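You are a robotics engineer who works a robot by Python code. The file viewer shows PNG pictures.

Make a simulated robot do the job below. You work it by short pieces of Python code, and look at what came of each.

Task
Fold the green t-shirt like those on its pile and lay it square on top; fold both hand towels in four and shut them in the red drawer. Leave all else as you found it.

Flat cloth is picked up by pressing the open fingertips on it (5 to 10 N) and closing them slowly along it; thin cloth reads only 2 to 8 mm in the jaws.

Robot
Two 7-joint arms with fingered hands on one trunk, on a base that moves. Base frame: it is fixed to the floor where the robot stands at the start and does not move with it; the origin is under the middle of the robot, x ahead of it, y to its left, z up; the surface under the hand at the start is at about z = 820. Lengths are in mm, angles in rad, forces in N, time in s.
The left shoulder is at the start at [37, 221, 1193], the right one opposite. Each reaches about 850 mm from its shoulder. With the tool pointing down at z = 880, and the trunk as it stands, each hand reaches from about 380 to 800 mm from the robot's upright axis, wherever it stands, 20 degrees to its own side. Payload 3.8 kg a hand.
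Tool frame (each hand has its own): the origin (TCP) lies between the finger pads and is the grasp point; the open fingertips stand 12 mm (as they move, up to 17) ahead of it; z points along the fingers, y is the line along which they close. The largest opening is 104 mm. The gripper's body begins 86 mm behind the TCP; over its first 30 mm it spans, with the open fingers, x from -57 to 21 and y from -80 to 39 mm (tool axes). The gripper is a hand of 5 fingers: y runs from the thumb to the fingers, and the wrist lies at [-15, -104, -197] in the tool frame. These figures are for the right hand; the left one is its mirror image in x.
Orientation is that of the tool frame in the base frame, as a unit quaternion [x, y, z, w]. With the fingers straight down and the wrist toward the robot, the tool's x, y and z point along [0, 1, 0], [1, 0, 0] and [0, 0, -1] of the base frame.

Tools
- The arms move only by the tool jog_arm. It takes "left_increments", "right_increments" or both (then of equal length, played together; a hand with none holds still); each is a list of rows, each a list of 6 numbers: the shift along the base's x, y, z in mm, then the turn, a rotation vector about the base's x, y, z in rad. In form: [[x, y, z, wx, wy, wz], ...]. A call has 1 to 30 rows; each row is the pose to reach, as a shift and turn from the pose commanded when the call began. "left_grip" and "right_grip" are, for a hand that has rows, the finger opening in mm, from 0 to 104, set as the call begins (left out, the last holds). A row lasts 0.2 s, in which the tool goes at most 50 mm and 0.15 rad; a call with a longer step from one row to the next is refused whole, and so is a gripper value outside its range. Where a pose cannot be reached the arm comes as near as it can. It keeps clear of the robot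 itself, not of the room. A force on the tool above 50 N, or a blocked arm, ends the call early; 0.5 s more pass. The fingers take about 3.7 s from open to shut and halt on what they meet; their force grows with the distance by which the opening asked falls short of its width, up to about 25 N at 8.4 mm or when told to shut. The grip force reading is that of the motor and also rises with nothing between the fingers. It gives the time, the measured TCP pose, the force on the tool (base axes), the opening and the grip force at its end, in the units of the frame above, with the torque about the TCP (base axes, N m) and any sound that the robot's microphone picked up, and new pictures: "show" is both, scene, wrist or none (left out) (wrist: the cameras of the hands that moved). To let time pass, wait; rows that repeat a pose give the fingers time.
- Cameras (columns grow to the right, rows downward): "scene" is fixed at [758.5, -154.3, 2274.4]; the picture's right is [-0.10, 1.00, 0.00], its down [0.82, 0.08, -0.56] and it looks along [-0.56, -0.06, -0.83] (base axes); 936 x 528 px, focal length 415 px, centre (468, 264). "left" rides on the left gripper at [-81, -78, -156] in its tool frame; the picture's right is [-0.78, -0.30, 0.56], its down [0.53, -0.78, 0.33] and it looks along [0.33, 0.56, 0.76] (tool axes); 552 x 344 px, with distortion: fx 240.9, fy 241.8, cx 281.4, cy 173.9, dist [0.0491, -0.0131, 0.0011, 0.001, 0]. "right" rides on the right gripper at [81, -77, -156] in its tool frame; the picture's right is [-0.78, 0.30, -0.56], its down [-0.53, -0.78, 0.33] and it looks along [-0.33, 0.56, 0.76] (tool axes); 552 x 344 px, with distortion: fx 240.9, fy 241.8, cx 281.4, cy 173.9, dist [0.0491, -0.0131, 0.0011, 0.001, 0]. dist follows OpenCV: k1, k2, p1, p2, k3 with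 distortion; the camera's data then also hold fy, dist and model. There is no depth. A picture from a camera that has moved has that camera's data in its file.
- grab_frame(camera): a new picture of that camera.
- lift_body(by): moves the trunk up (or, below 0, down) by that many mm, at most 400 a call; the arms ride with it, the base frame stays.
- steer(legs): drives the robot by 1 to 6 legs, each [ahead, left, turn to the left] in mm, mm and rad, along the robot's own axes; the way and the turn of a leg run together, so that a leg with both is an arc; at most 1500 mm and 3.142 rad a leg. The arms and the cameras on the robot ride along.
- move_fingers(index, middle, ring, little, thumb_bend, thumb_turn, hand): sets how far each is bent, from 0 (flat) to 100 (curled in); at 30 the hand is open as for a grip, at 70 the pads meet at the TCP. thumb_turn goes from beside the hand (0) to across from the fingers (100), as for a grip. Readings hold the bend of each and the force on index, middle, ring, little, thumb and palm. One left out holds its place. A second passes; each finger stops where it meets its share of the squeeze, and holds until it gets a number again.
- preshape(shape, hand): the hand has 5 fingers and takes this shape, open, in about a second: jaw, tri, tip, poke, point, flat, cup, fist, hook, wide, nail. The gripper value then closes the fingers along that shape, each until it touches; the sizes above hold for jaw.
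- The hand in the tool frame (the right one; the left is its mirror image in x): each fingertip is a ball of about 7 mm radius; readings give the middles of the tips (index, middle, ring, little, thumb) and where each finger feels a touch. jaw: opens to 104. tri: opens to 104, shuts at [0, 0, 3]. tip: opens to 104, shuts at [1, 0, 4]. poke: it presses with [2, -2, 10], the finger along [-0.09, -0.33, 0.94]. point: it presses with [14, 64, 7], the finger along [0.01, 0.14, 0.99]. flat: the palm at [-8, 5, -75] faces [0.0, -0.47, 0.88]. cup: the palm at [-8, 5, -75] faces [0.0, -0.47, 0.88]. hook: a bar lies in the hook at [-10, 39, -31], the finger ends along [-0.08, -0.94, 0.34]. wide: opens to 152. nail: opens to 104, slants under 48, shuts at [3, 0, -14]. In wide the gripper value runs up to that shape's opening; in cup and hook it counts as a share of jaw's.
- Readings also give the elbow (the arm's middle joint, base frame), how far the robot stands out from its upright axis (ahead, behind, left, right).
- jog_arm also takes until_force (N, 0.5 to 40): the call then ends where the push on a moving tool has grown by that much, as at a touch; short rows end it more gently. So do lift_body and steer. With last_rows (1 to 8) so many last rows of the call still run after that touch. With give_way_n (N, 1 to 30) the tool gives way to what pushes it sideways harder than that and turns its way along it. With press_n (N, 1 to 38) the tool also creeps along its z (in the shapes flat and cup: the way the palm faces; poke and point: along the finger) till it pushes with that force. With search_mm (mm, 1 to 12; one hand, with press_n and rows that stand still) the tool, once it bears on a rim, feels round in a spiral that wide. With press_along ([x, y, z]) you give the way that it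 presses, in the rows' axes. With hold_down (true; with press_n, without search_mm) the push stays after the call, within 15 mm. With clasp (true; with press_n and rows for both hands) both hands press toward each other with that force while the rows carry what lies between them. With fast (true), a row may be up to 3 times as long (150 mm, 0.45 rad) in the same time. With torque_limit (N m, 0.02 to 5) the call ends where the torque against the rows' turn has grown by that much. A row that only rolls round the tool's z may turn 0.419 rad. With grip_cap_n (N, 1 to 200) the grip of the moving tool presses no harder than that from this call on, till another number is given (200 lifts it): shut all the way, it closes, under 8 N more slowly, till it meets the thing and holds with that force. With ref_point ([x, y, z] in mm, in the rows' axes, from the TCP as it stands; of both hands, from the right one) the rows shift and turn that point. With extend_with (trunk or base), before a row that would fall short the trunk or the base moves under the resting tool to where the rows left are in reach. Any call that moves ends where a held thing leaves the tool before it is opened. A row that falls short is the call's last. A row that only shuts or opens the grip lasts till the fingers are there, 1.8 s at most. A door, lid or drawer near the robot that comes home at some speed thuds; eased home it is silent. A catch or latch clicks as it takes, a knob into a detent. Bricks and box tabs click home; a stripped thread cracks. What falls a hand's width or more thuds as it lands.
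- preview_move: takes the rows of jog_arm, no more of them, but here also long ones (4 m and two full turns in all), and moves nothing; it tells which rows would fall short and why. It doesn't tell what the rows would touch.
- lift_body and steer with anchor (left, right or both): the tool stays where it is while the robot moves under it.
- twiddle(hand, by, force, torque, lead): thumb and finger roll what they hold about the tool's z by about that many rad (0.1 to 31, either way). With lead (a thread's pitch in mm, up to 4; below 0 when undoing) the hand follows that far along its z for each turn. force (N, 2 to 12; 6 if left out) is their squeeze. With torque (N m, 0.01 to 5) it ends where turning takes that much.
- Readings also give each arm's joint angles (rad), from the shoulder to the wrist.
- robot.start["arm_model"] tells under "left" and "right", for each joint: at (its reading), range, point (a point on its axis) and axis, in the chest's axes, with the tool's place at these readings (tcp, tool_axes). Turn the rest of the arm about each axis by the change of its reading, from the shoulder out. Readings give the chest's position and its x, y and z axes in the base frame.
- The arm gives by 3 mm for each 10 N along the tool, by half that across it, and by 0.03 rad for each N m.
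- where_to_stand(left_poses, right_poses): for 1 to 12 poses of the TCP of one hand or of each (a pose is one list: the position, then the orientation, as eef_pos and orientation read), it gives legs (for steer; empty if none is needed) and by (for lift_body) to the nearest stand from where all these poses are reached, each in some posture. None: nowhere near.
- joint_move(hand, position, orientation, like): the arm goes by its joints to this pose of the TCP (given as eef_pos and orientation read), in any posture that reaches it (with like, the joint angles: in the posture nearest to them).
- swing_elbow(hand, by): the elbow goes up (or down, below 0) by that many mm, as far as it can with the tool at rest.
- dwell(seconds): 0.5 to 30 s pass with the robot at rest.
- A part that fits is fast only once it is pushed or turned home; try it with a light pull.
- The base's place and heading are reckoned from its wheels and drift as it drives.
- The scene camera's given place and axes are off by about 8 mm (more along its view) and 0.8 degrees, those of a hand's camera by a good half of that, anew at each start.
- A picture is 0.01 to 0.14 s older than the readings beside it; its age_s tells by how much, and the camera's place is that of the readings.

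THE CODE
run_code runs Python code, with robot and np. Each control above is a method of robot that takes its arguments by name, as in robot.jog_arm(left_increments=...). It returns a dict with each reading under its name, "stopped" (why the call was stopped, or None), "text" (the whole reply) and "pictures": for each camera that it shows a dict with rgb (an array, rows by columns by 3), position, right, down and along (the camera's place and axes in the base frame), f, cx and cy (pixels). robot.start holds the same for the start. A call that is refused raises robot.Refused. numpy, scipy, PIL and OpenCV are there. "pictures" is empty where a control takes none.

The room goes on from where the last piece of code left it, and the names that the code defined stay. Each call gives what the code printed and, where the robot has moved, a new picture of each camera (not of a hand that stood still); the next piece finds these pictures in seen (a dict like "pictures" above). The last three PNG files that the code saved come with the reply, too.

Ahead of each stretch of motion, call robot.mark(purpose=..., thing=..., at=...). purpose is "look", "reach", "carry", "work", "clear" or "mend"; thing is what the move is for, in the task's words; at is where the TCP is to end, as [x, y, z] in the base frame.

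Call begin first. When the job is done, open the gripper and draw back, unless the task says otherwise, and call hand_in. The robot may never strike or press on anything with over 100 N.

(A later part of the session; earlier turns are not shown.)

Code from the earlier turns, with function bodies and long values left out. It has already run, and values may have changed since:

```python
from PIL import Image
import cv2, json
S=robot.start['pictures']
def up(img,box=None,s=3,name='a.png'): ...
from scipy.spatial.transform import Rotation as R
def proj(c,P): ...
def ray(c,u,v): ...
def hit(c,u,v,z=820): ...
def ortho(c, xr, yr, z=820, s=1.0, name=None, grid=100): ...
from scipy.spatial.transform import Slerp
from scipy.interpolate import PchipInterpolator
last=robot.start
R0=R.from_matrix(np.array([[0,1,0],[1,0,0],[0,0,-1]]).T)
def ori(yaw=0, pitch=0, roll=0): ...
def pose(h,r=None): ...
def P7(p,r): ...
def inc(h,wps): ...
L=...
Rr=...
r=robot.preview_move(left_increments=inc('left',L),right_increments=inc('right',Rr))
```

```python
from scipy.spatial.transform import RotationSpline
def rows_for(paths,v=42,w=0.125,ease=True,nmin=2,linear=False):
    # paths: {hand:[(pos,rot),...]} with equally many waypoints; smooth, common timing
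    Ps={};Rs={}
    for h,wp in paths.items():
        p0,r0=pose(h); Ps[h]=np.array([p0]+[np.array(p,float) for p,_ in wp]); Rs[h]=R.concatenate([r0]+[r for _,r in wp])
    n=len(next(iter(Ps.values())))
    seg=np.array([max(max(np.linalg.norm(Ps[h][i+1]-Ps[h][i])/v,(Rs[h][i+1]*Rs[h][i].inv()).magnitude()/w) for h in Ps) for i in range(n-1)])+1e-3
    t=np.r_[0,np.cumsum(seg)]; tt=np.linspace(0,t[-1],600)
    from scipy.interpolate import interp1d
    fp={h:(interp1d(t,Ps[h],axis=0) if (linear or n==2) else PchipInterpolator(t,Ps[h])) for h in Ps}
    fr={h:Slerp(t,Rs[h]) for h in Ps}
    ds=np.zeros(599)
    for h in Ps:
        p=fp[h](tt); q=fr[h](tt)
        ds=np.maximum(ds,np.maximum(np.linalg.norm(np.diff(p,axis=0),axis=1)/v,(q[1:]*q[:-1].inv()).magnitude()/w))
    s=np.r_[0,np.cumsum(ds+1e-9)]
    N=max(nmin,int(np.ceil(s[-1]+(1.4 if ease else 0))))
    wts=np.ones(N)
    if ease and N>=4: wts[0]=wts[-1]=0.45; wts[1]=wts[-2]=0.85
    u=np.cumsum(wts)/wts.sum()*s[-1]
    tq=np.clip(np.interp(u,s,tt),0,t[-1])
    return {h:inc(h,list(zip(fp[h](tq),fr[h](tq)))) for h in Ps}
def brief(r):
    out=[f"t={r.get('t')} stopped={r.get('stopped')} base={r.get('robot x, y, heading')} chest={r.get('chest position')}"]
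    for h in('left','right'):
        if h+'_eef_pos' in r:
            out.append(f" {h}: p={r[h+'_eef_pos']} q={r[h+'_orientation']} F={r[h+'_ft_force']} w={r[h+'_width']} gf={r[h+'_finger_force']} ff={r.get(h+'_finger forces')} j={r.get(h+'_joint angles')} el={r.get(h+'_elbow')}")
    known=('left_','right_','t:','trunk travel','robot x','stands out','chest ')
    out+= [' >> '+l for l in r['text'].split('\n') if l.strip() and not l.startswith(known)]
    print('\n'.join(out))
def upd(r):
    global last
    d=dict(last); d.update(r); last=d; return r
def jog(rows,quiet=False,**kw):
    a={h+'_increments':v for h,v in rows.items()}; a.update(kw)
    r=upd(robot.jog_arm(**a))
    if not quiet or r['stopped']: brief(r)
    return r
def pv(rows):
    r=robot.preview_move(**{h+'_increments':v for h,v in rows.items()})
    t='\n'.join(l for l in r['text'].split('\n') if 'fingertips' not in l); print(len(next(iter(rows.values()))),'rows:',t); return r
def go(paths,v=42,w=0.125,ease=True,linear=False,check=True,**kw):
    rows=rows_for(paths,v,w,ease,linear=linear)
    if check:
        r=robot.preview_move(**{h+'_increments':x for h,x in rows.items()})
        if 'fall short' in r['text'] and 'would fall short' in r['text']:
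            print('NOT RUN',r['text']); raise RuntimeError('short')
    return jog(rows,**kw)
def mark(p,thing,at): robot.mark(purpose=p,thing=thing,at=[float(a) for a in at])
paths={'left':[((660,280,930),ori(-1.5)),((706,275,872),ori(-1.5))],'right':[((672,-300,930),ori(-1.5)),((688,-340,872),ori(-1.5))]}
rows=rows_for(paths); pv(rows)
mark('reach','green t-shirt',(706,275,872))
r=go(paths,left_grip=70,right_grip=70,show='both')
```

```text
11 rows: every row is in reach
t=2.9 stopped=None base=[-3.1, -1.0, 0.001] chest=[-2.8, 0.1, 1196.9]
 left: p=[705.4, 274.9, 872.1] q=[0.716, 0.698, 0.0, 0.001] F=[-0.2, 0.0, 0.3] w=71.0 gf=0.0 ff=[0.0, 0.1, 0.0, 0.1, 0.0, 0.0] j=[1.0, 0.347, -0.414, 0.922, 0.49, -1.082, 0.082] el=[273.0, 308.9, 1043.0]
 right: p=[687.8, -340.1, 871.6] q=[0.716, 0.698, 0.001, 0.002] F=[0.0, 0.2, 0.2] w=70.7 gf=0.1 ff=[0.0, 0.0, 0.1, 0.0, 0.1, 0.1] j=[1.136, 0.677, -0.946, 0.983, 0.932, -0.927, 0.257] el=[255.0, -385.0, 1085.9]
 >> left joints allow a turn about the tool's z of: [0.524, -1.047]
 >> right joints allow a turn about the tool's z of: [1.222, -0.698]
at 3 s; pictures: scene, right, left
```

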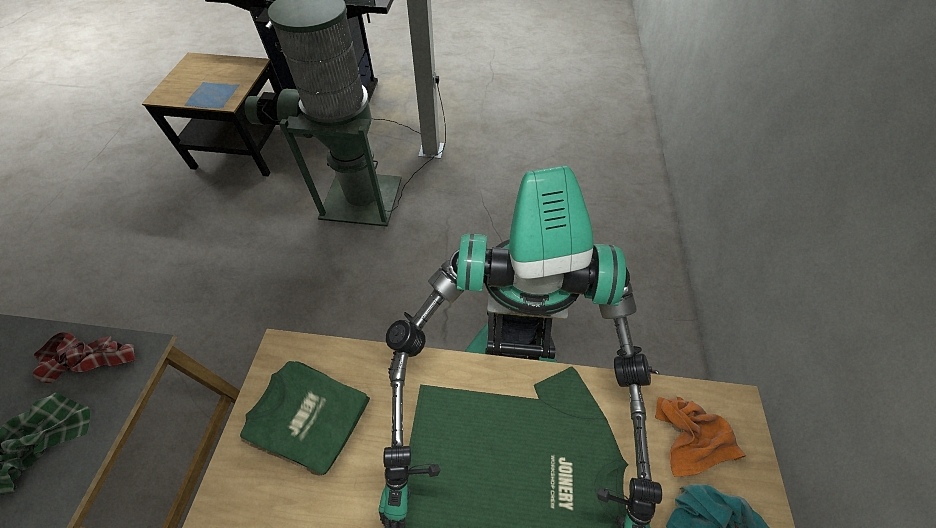

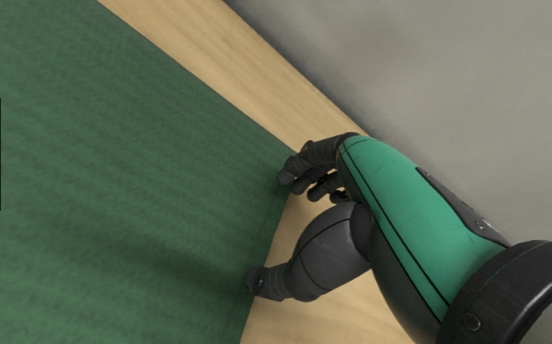

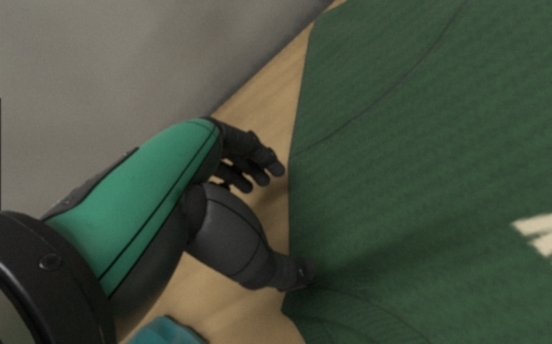

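```python
def tips(h,r=None):
    r=r or last
    p,q=pose(h,r); return p+q.apply(np.array(r[h+'_fingertips']))
def ov(c,xr,yr,z=822,s=2.0,name='a.png',pts=(),grid=50):
    im=ortho(c,xr,yr,z,s,None,grid)
    for p in pts: cv2.circle(im,(int((p[1]-yr[0])*s),int((p[0]-xr[0])*s)),int(5*s),(255,0,0),1)
    if name: Image.fromarray(im).save(name)
    return im
A0=dict(seen)
ov(seen['left'],(550,1000),(0,500),pts=tips('left'),name='a.png')
ov(seen['right'],(550,1000),(-500,0),pts=tips('right'),name='b.png')
ov(seen['scene'],(150,800),(-1050,850),s=1,grid=100,name='c.png')
print(tips('left').round(),tips('right').round())
```

```text
[[746. 268. 868.]
 [747. 284. 869.]
 [749. 300. 872.]
 [750. 316. 886.]
 [662. 276. 868.]] [[ 730. -335.  867.]
 [ 729. -352.  867.]
 [ 730. -368.  872.]
 [ 732. -383.  885.]
 [ 645. -339.  868.]]
at 3 s; pictures: a.png, b.png, c.png
```

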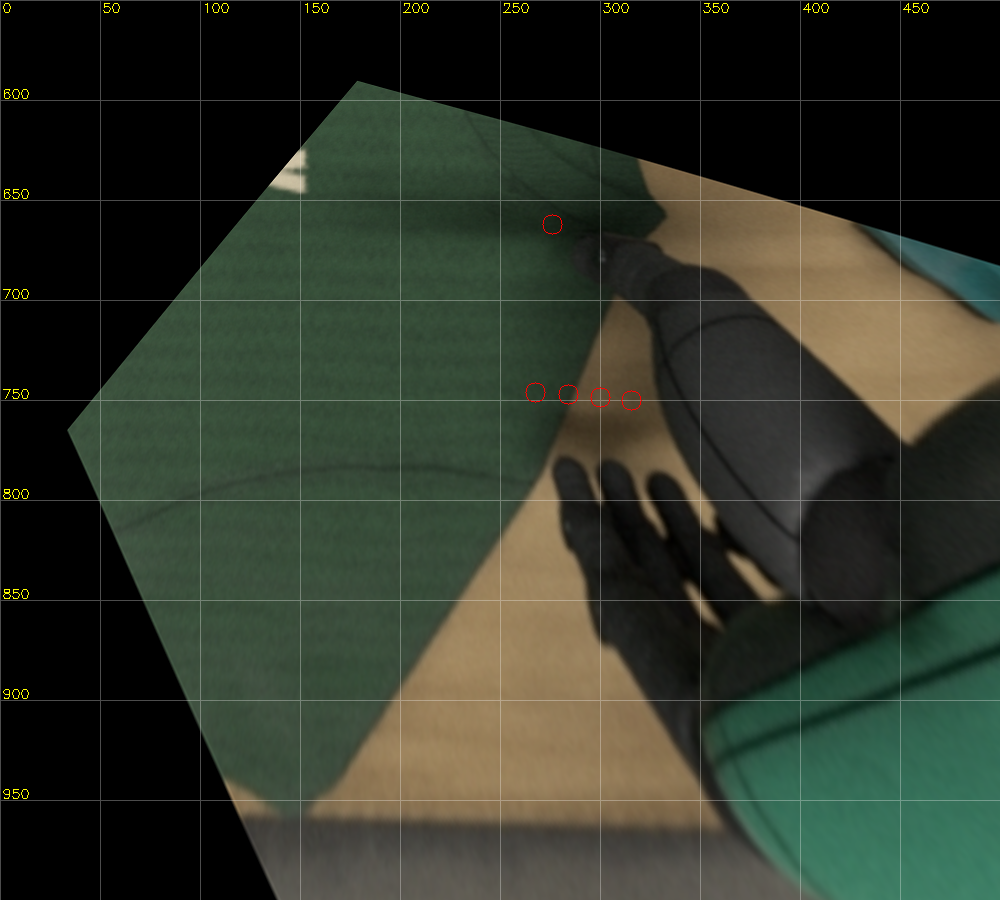

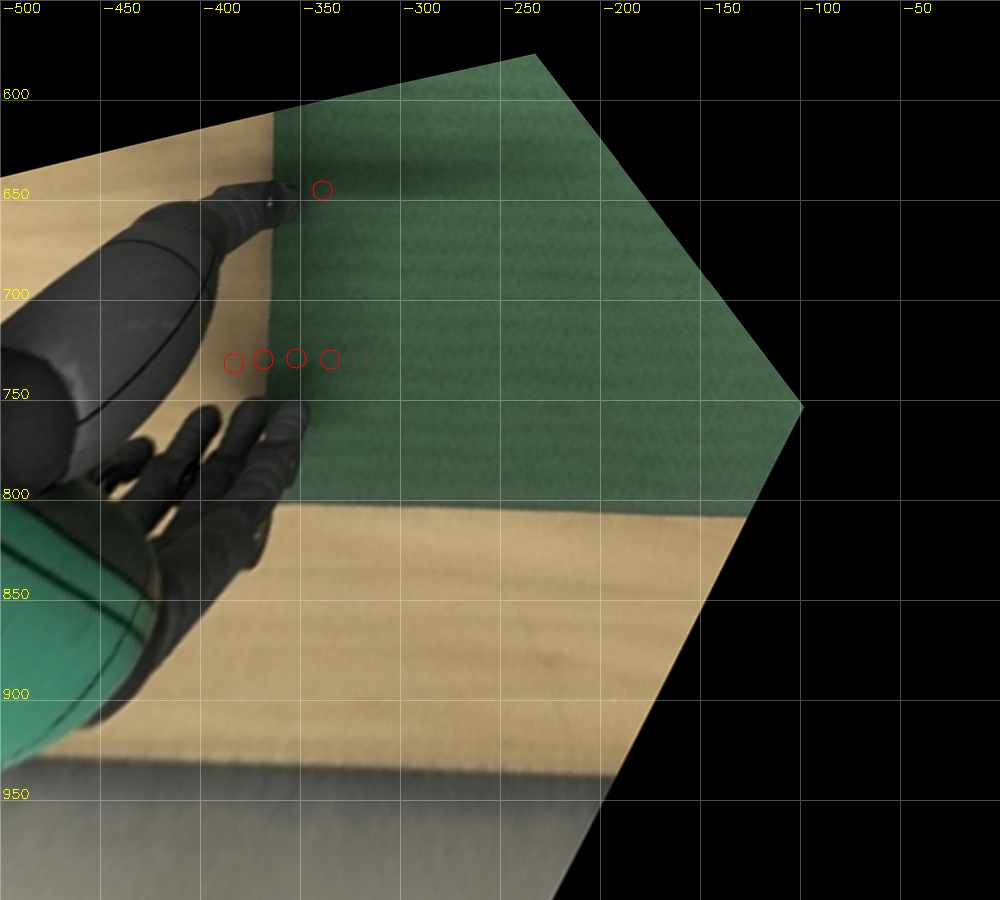

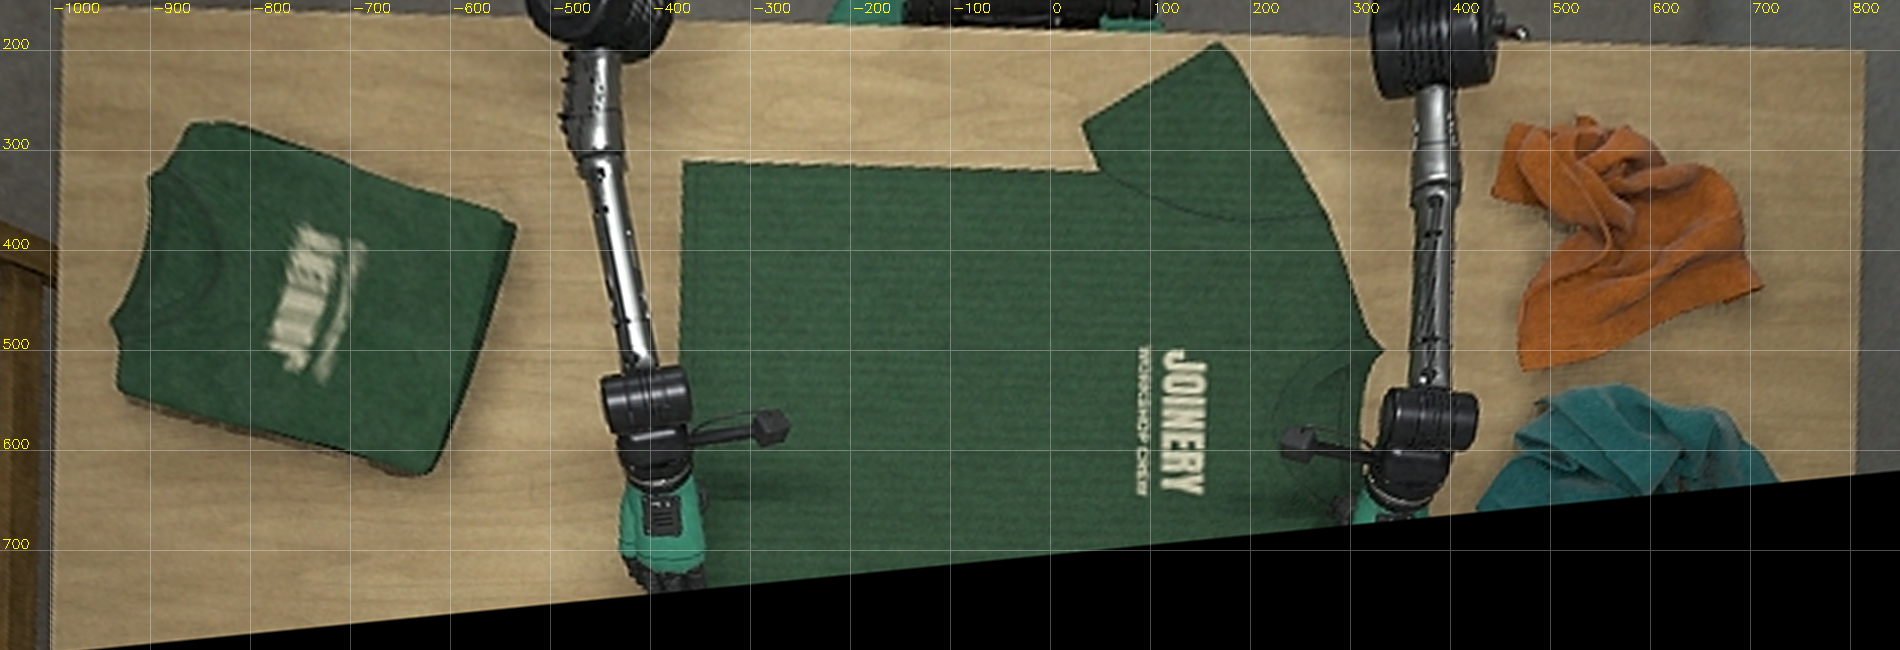

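```python
Z6=[0.0]*6
mark('reach','green t-shirt',(708,268,834))
go({'left':[((708,268,843),ori(-1.5))],'right':[((686,-340,843),ori(-1.5))]},v=20,quiet=True)
r=jog({'left':[Z6]*6,'right':[Z6]*6},press_n=7)
print(tips('left').round(1),tips('right').round(1))
```

```text
t=5.7 stopped=None base=[-3.1, -1.0, 0.001] chest=[-4.1, 0.1, 1197.1]
 left: p=[708.8, 267.4, 829.7] q=[0.716, 0.698, 0.002, 0.002] F=[0.0, 0.2, 5.9] w=69.9 gf=0.1 ff=[0.1, 0.0, 0.0, 0.0, 0.1, 0.1] j=[0.998, 0.295, -0.426, 0.784, 0.475, -0.958, 0.059] el=[276.2, 294.0, 1040.0]
 right: p=[686.4, -340.1, 830.1] q=[0.716, 0.698, 0.002, 0.001] F=[0.1, -0.2, 6.1] w=70.7 gf=0.0 ff=[0.0, 0.0, 0.1, 0.0, 0.0, 0.0] j=[1.091, 0.628, -0.946, 0.89, 0.927, -0.84, 0.222] el=[257.1, -373.1, 1071.9]
 >> left joints allow a turn about the tool's z of: [0.349, -0.873]
 >> right joints allow a turn about the tool's z of: [1.047, -0.524]
[[750.5 260.6 825.5]
 [750.8 276.7 826.4]
 [752.3 292.8 829.6]
 [753.5 308.4 843.4]
 [665.7 268.8 825.8]] [[ 728.4 -334.9  826. ]
 [ 727.9 -352.   826. ]
 [ 728.3 -368.1  830.6]
 [ 730.5 -383.3  843. ]
 [ 643.2 -340.1  826.8]]
at 6 s; pictures: scene, right, left
```

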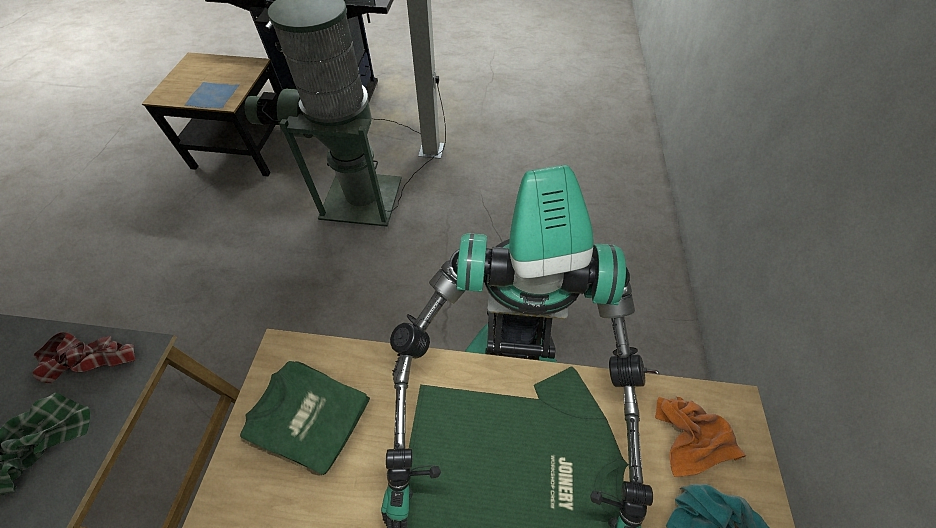

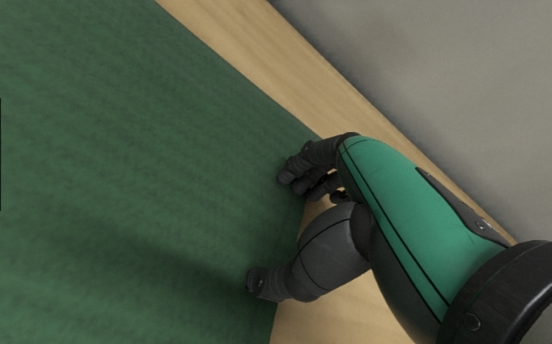

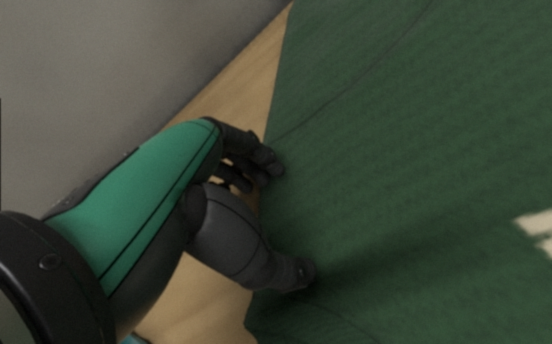

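```python
mark('work','green t-shirt',(708,268,830))
r=jog({'left':[Z6]*8,'right':[Z6]*8},press_n=7,left_grip=0,right_grip=0)
print(tips('left').round(1),tips('right').round(1))
```

```text
t=10.7 stopped=None base=[-3.1, -1.0, 0.001] chest=[-4.8, 0.1, 1197.1]
 left: p=[708.3, 267.4, 829.5] q=[0.716, 0.698, 0.002, 0.002] F=[-1.8, 0.5, 7.1] w=0.0 gf=25.1 ff=[0.0, 0.0, 0.0, 0.1, 0.1, 0.0] j=[0.997, 0.295, -0.424, 0.785, 0.475, -0.956, 0.059] el=[275.9, 294.9, 1040.1]
 right: p=[685.5, -339.9, 831.2] q=[0.716, 0.698, 0.002, 0.001] F=[0.0, 0.0, 8.0] w=0.0 gf=25.3 ff=[0.0, 0.0, 0.1, 0.0, 0.0, 0.1] j=[1.089, 0.632, -0.942, 0.897, 0.925, -0.843, 0.225] el=[256.0, -374.0, 1072.1]
 >> left joints allow a turn about the tool's z of: [0.349, -0.873]
 >> right joints allow a turn about the tool's z of: [1.047, -0.524]
[[709.7 261.5 825.1]
 [708.5 276.4 825.5]
 [708.  294.5 829.2]
 [747.3 310.  841.9]
 [693.6 268.  826.1]] [[ 690.1 -332.4  825.8]
 [ 690.1 -349.   826.5]
 [ 685.3 -368.2  830.9]
 [ 687.2 -382.6  843. ]
 [ 673.2 -339.1  826.6]]
at 11 s; pictures: scene, right, left
```

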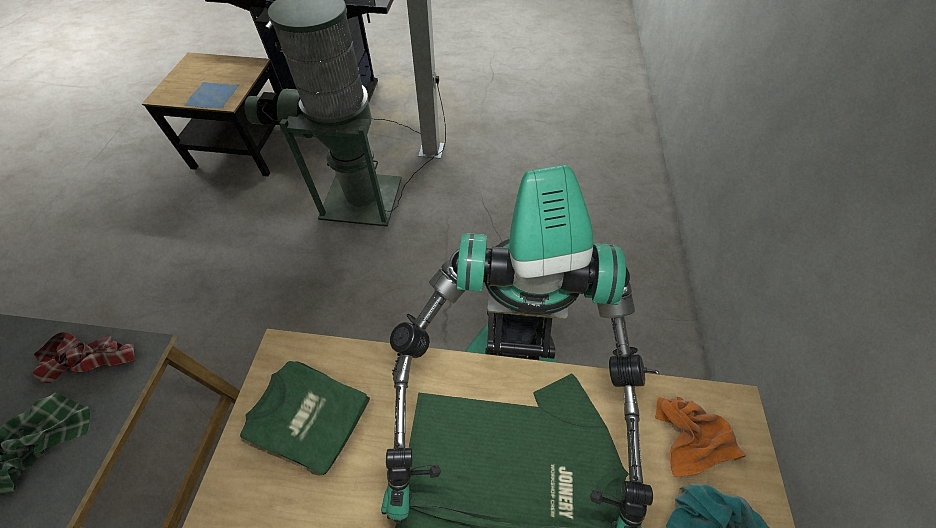

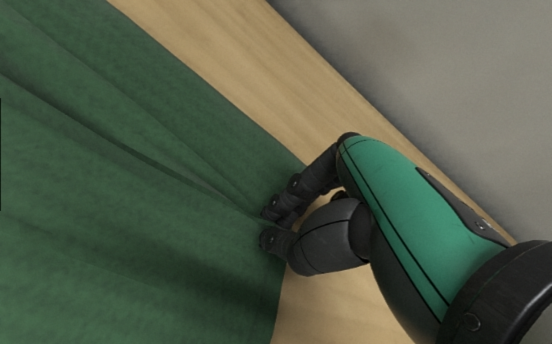

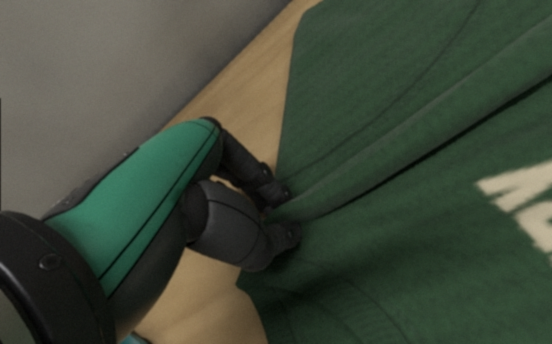

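```python
mark('work','green t-shirt',(710,270,980))
r=go({'left':[((708,268,870),ori(-1.5)),((710,271,980),ori(-1.5,12))],'right':[((686,-340,870),ori(-1.5)),((690,-343,980),ori(-1.5,12))]},v=22)
```

```text
t=12.9 stopped=None base=[-3.1, -1.0, 0.001] chest=[-2.5, -0.2, 1197.1]
 left: p=[710.0, 271.0, 975.0] q=[0.713, 0.694, 0.07, 0.071] F=[-0.1, -1.4, -0.7] w=0.0 gf=25.7 ff=[0.0, 0.0, 0.1, 0.0, 0.0, 0.0] j=[0.958, 0.419, -0.351, 1.248, 0.461, -1.15, 0.157] el=[261.0, 331.1, 1039.0]
 right: p=[690.8, -342.3, 974.3] q=[0.713, 0.694, 0.072, 0.072] F=[-0.3, 1.3, -0.6] w=0.0 gf=25.4 ff=[0.1, 0.0, 0.0, 0.0, 0.0, 0.0] j=[1.117, 0.833, -0.838, 1.3, 0.845, -0.949, 0.391] el=[229.0, -422.1, 1100.0]
 >> left joints allow a turn about the tool's z of: [1.047, -1.571]
 >> right joints allow a turn about the tool's z of: [1.745, -1.047]
at 13 s; pictures: scene, right, left
```

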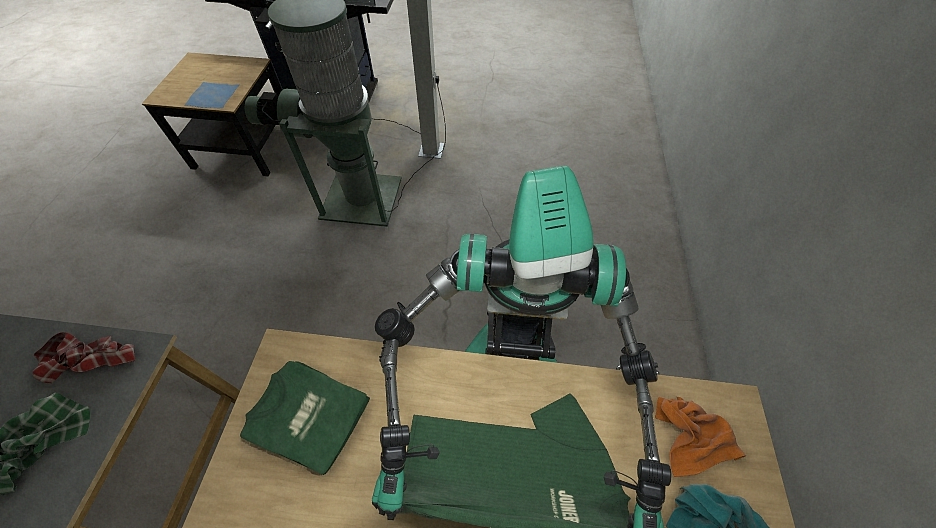

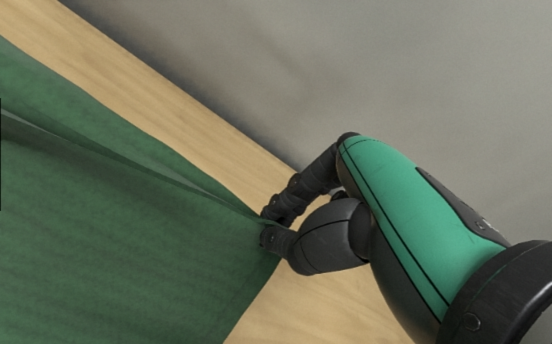

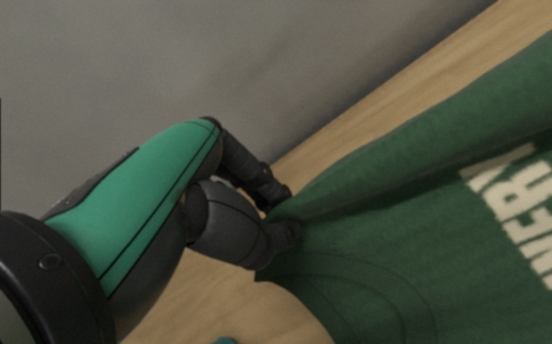

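```python
mark('work','green t-shirt',(710,271,1085))
r=upd(robot.lift_body(by=110)); brief(r); print(r['chest axes'],r['trunk travel left (down, up)'])
y=-1.5
def pr(x,z,p): return ((x,271,z),ori(y,p)),((x-18,-342,z),ori(y,p))
W=[pr(750,1230,35),pr(850,1365,58),pr(800,1300,55),pr(560,1065,38),pr(325,850,15)]
pv({'left':inc('left',[a for a,b in W]),'right':inc('right',[b for a,b in W])})
for p in (0,10,20,30):
  for xx in (310,330,350):
    W2=W[:-1]+[pr(xx,850,p)]
    print(p,xx,end=' '); pv({'left':inc('left',[a for a,b in W2]),'right':inc('right',[b for a,b in W2])})
```

```text
t=14.9 stopped=None base=[-3.1, -1.0, 0.001] chest=[-24.2, 0.0, 1308.3]
 left: p=[710.0, 271.0, 1082.5] q=[0.714, 0.693, 0.071, 0.072] F=[-0.4, -2.1, -0.4] w=0.0 gf=25.0 ff=[0.0, 0.0, 0.0, 0.0, 0.0, 0.1] j=[0.929, 0.323, -0.276, 1.101, 0.393, -1.1, 0.066] el=[253.1, 305.9, 1158.9]
 right: p=[690.6, -342.2, 1083.3] q=[0.712, 0.695, 0.071, 0.075] F=[0.0, 1.3, -0.2] w=0.0 gf=24.6 ff=[0.0, 0.1, 0.1, 0.1, 0.1, 0.0] j=[0.942, 0.616, -0.51, 1.164, 0.658, -1.026, 0.19] el=[228.0, -377.9, 1179.9]
[[0.9998, 0.0, -0.0179], [0.0, 1.0, 0.0], [0.0179, 0.0, 0.9998]] [-378.0, 79.0]
5 rows: every row is in reach
0 310 5 rows: every row is in reach
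0 330 5 rows: every row is in reach
0 350 5 rows: every row is in reach
10 310 5 rows: every row is in reach
10 330 5 rows: every row is in reach
10 350 5 rows: every row is in reach
20 310 5 rows: every row is in reach
20 330 5 rows: every row is in reach
20 350 5 rows: every row is in reach
30 310 5 rows: every row is in reach
30 330 5 rows: every row is in reach
30 350 5 rows: every row is in reach
at 15 s; pictures: scene, right, left
```

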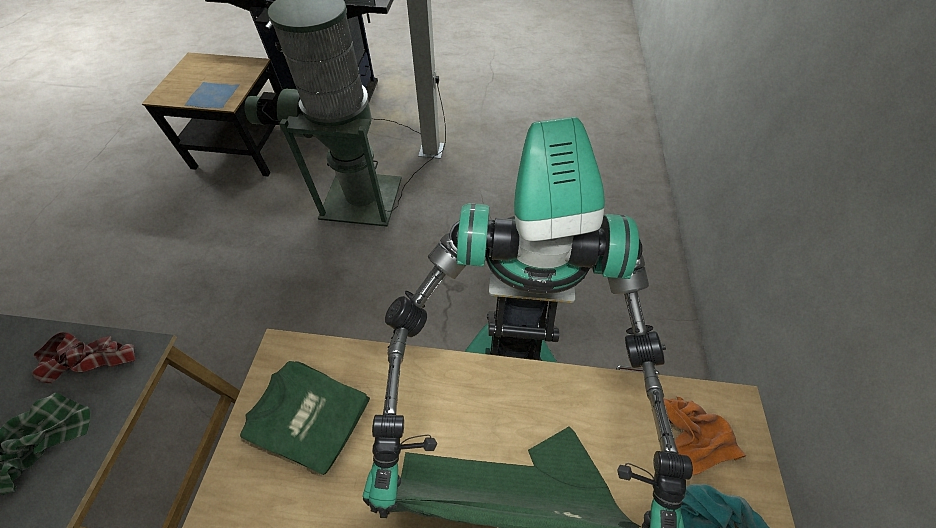

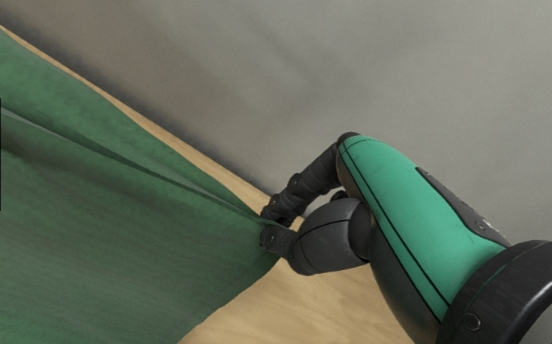

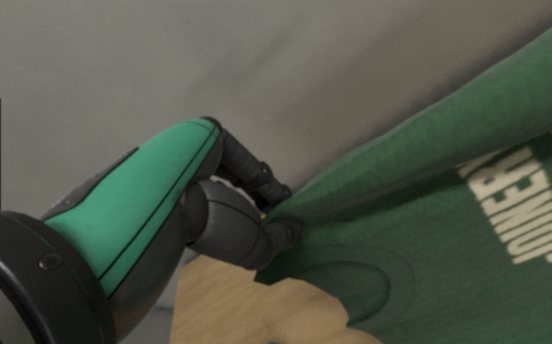

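```python
def pr(x,z,p): return ((x,270,z),ori(-1.5,p)),((x-18,-342,z),ori(-1.5,p))
W=[pr(750,1230,33),pr(850,1360,58)]
mark('work','green t-shirt',(850,270,1360))
r=go({'left':[a for a,b in W],'right':[b for a,b in W]},v=26,w=0.09)
```

```text
t=19.7 stopped=None base=[-3.1, -1.0, 0.001] chest=[-24.1, -0.2, 1308.1]
 left: p=[849.1, 269.5, 1363.3] q=[0.625, 0.611, 0.339, 0.348] F=[-1.0, -4.6, -1.6] w=0.0 gf=25.5 ff=[0.0, 0.0, 0.0, 0.1, 0.0, 0.1] j=[1.504, 0.183, -0.326, 0.4, 0.695, -0.216, -0.321] el=[305.0, 264.8, 1311.1]
 right: p=[831.3, -343.6, 1361.0] q=[0.629, 0.611, 0.339, 0.341] F=[-0.3, 1.5, -0.5] w=0.0 gf=25.7 ff=[0.1, 0.0, 0.0, 0.1, 0.0, 0.0] j=[1.44, 0.379, -0.515, 0.571, 0.768, -0.267, -0.148] el=[293.0, -315.0, 1291.9]
 >> left joints allow a turn about the tool's z of: [0.0, 0.0]
 >> right joints allow a turn about the tool's z of: [0.0, 0.0]
at 20 s; pictures: scene, right, left
```

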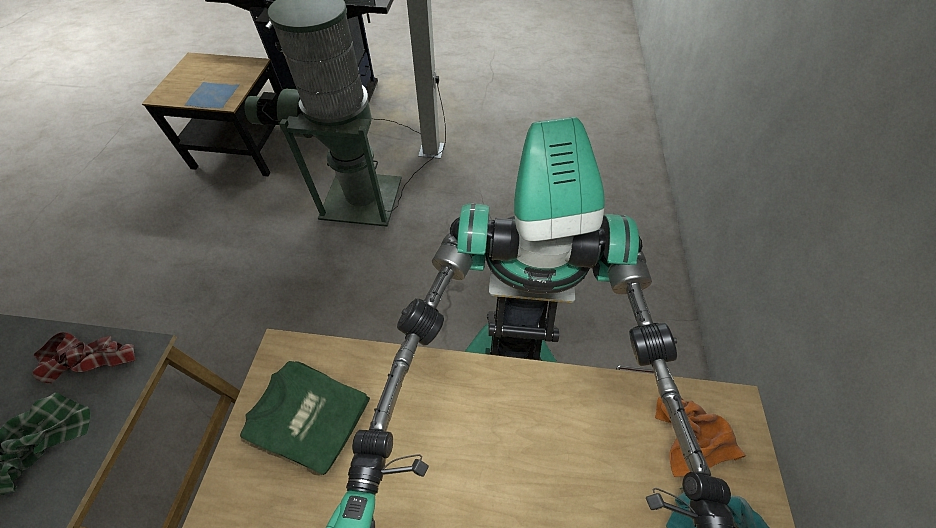

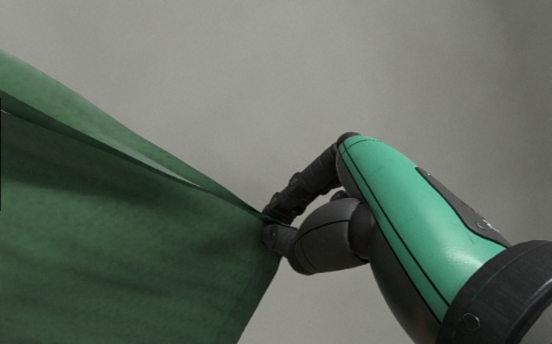

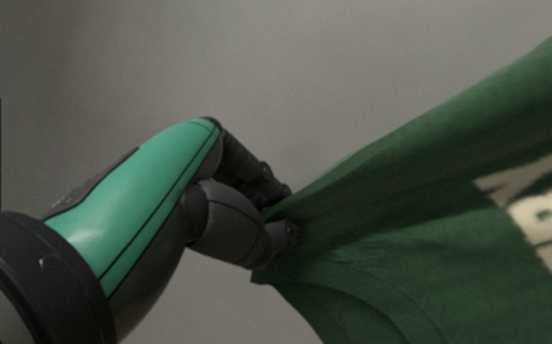

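```python
def pr(x,z,p): return ((x,268,z),ori(-1.5,p)),((x-16,-342,z),ori(-1.5,p))
W=[pr(820,1295,55),pr(580,1065,40),pr(400,895,28),pr(328,850,25)]
mark('work','green t-shirt',(328,268,850))
r=go({'left':[a for a,b in W],'right':[b for a,b in W]},v=30,w=0.09)
ov(r and robot.grab_frame(camera='scene')['pictures']['scene'],(150,800),(-600,500),s=1.5,grid=100,name='c.png');
```

```text
t=26.2 stopped=None base=[-3.1, -1.0, 0.001] chest=[-24.7, 0.1, 1307.8]
 left: p=[328.6, 268.6, 850.0] q=[0.7, 0.681, 0.148, 0.155] F=[-0.1, -1.5, -0.4] w=0.0 gf=25.2 ff=[0.0, 0.0, 0.0, 0.0, 0.1, 0.0] j=[-0.763, 0.271, 0.093, 2.121, 0.141, -0.267, 0.14] el=[-161.0, 302.1, 1087.0]
 right: p=[312.3, -341.1, 850.8] q=[0.697, 0.683, 0.149, 0.158] F=[0.1, 0.7, 0.1] w=0.0 gf=25.7 ff=[0.1, 0.1, 0.1, 0.0, 0.0, 0.1] j=[-0.859, 0.431, 0.213, 2.077, 0.12, -0.168, 0.361] el=[-168.0, -349.0, 1117.1]
 >> left joints allow a turn about the tool's z of: [1.047, -0.349]
 >> right joints allow a turn about the tool's z of: [0.524, -3.665]
at 26 s; pictures: scene, right, left, c.png
```

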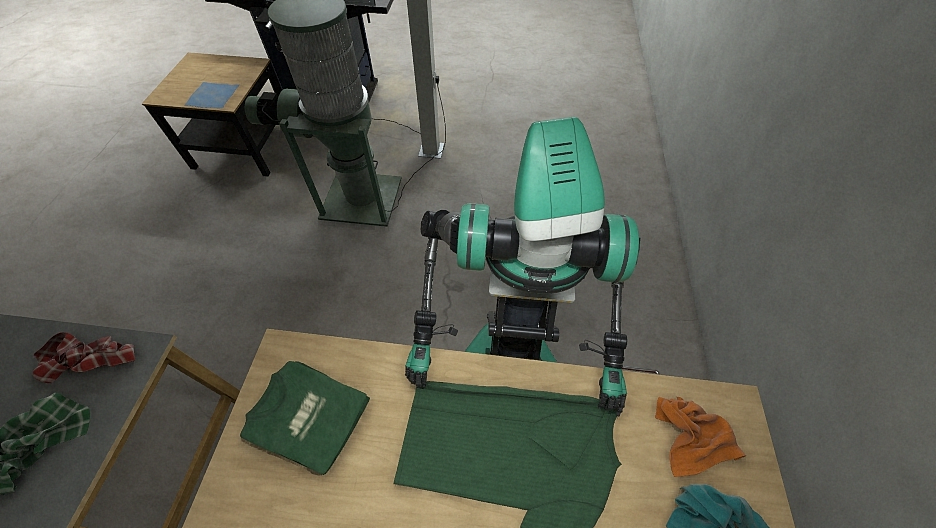

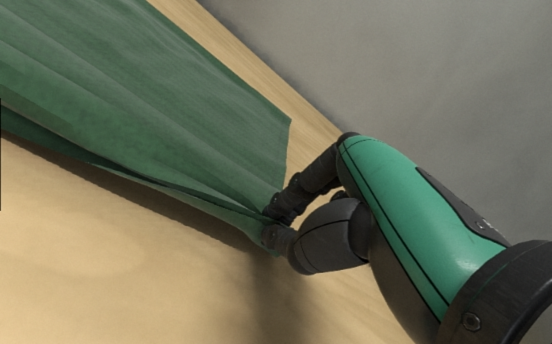

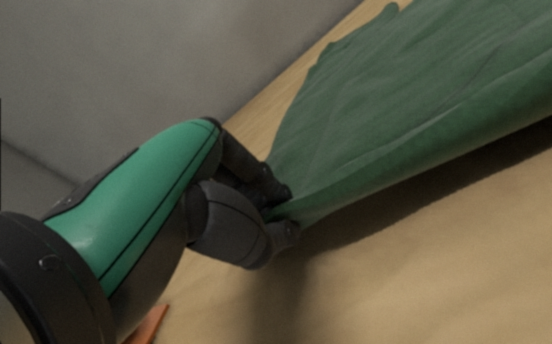

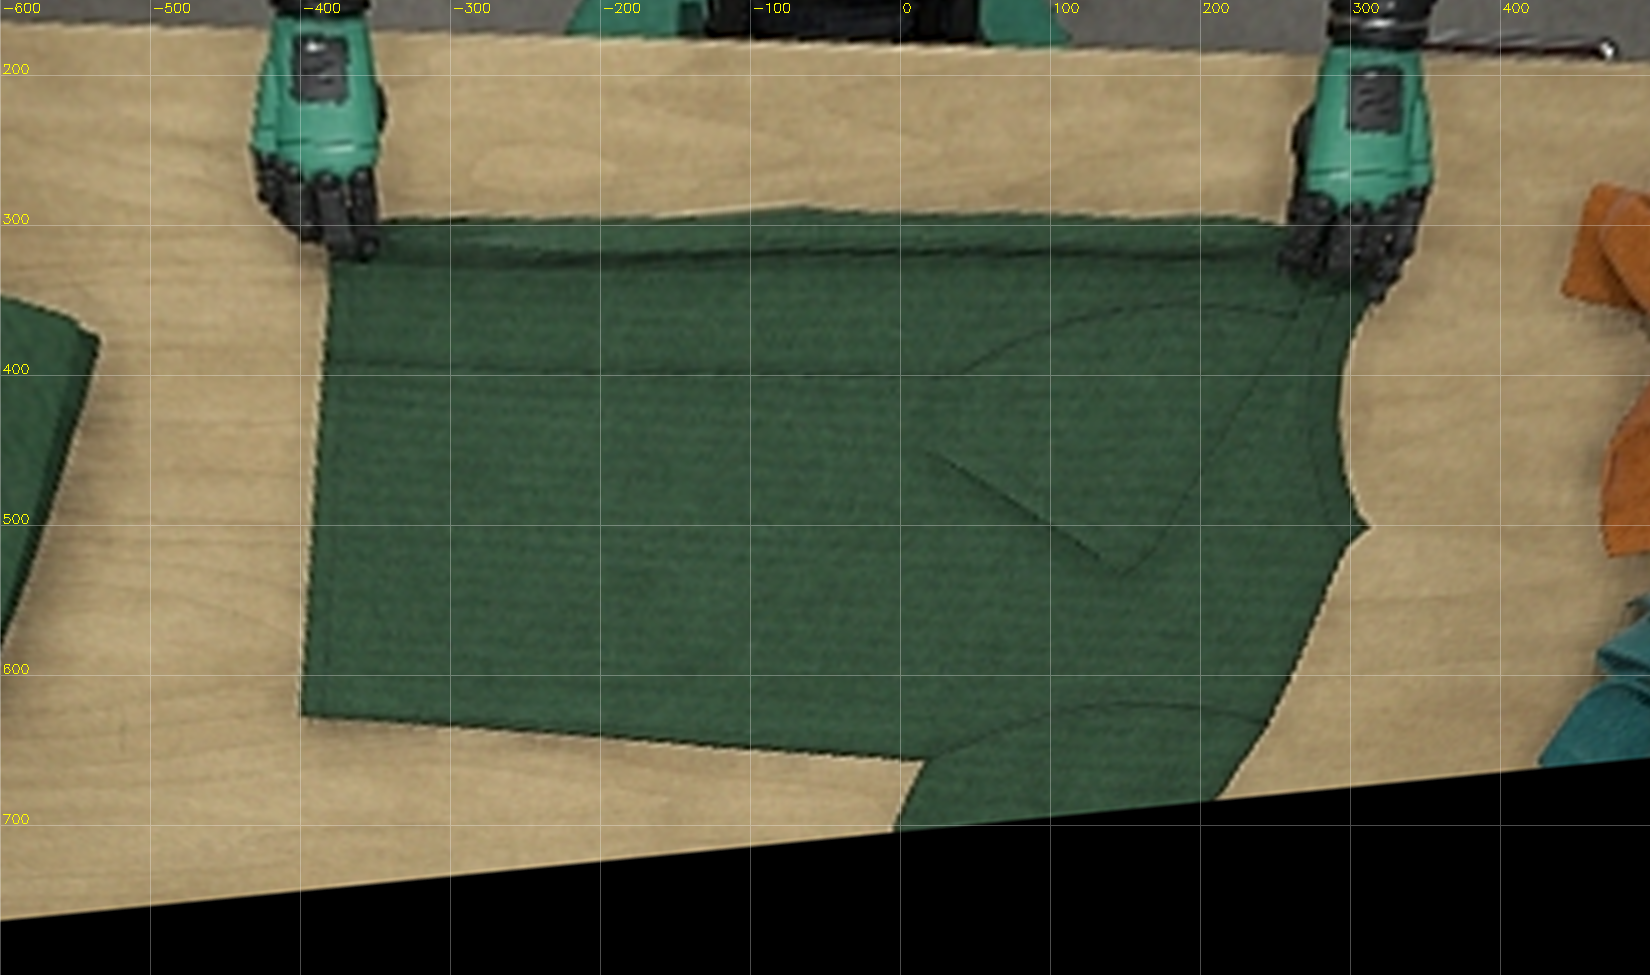

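```python
W=[pr(322,847,25),pr(300,848,25),pr(285,880,20),pr(330,990,5)]
mark('clear','green t-shirt',(330,268,990))
rows=rows_for({'left':[a for a,b in W[:1]],'right':[b for a,b in W[:1]]},nmin=4,ease=False)
rows2=rows_for({'left':[a for a,b in W],'right':[b for a,b in W]},v=20)
rows={h:[rows[h][1],rows[h][3],rows[h][3]]+rows2[h][1:] for h in rows}
pv(rows)
r=jog(rows,left_grip=44,right_grip=44)
def sc(xr=(150,800),yr=(-600,500),s=1.5,name='c.png',z=822,pts=(),grid=100):
    c=robot.grab_frame(camera='scene')['pictures']['scene']; ov(c,xr,yr,z=z,s=s,grid=grid,name=name,pts=pts); return c
c=sc()
```

```text
13 rows: left hand would fall short: row 10, 11, 12, 13 (row 10: joint 4 at its end (1 is at the shoulder); short by 19.0 mm and 0.035 rad; the last pose is in reach with the trunk moved by 50.0 mm; with extend_with the robot looks for a place from which the rows are in reach)
t=28.7 stopped=None base=[-3.1, -1.0, 0.001] chest=[-25.0, 0.0, 1307.0]
 left: p=[295.3, 269.0, 935.5] q=[0.713, 0.693, 0.073, 0.075] F=[-0.4, -0.6, -0.2] w=43.7 gf=0.0 ff=[0.0, 0.0, 0.0, 0.0, 0.1, 0.0] j=[-0.86, 0.374, 0.222, 2.51, 0.251, -0.791, 0.208] el=[-173.8, 334.0, 1112.1]
 right: p=[285.7, -341.7, 954.2] q=[0.717, 0.692, 0.061, 0.061] F=[0.0, 0.3, 0.2] w=44.4 gf=0.0 ff=[0.0, 0.1, 0.1, 0.1, 0.1, 0.0] j=[-1.061, 0.627, 0.527, 2.491, 0.471, -0.716, 0.394] el=[-173.1, -404.0, 1175.9]
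 >> left hand out of reach, approached as far as the arm can: row 10 (row 10: joint 4 at its end (1 is at the shoulder); short by 19.0 mm and 0.035 rad)
 >> left joints allow a turn about the tool's z of: [5.061, 0.0]
 >> right joints allow a turn about the tool's z of: [0.0, -5.061]
at 29 s; pictures: scene, right, left, c.png
```

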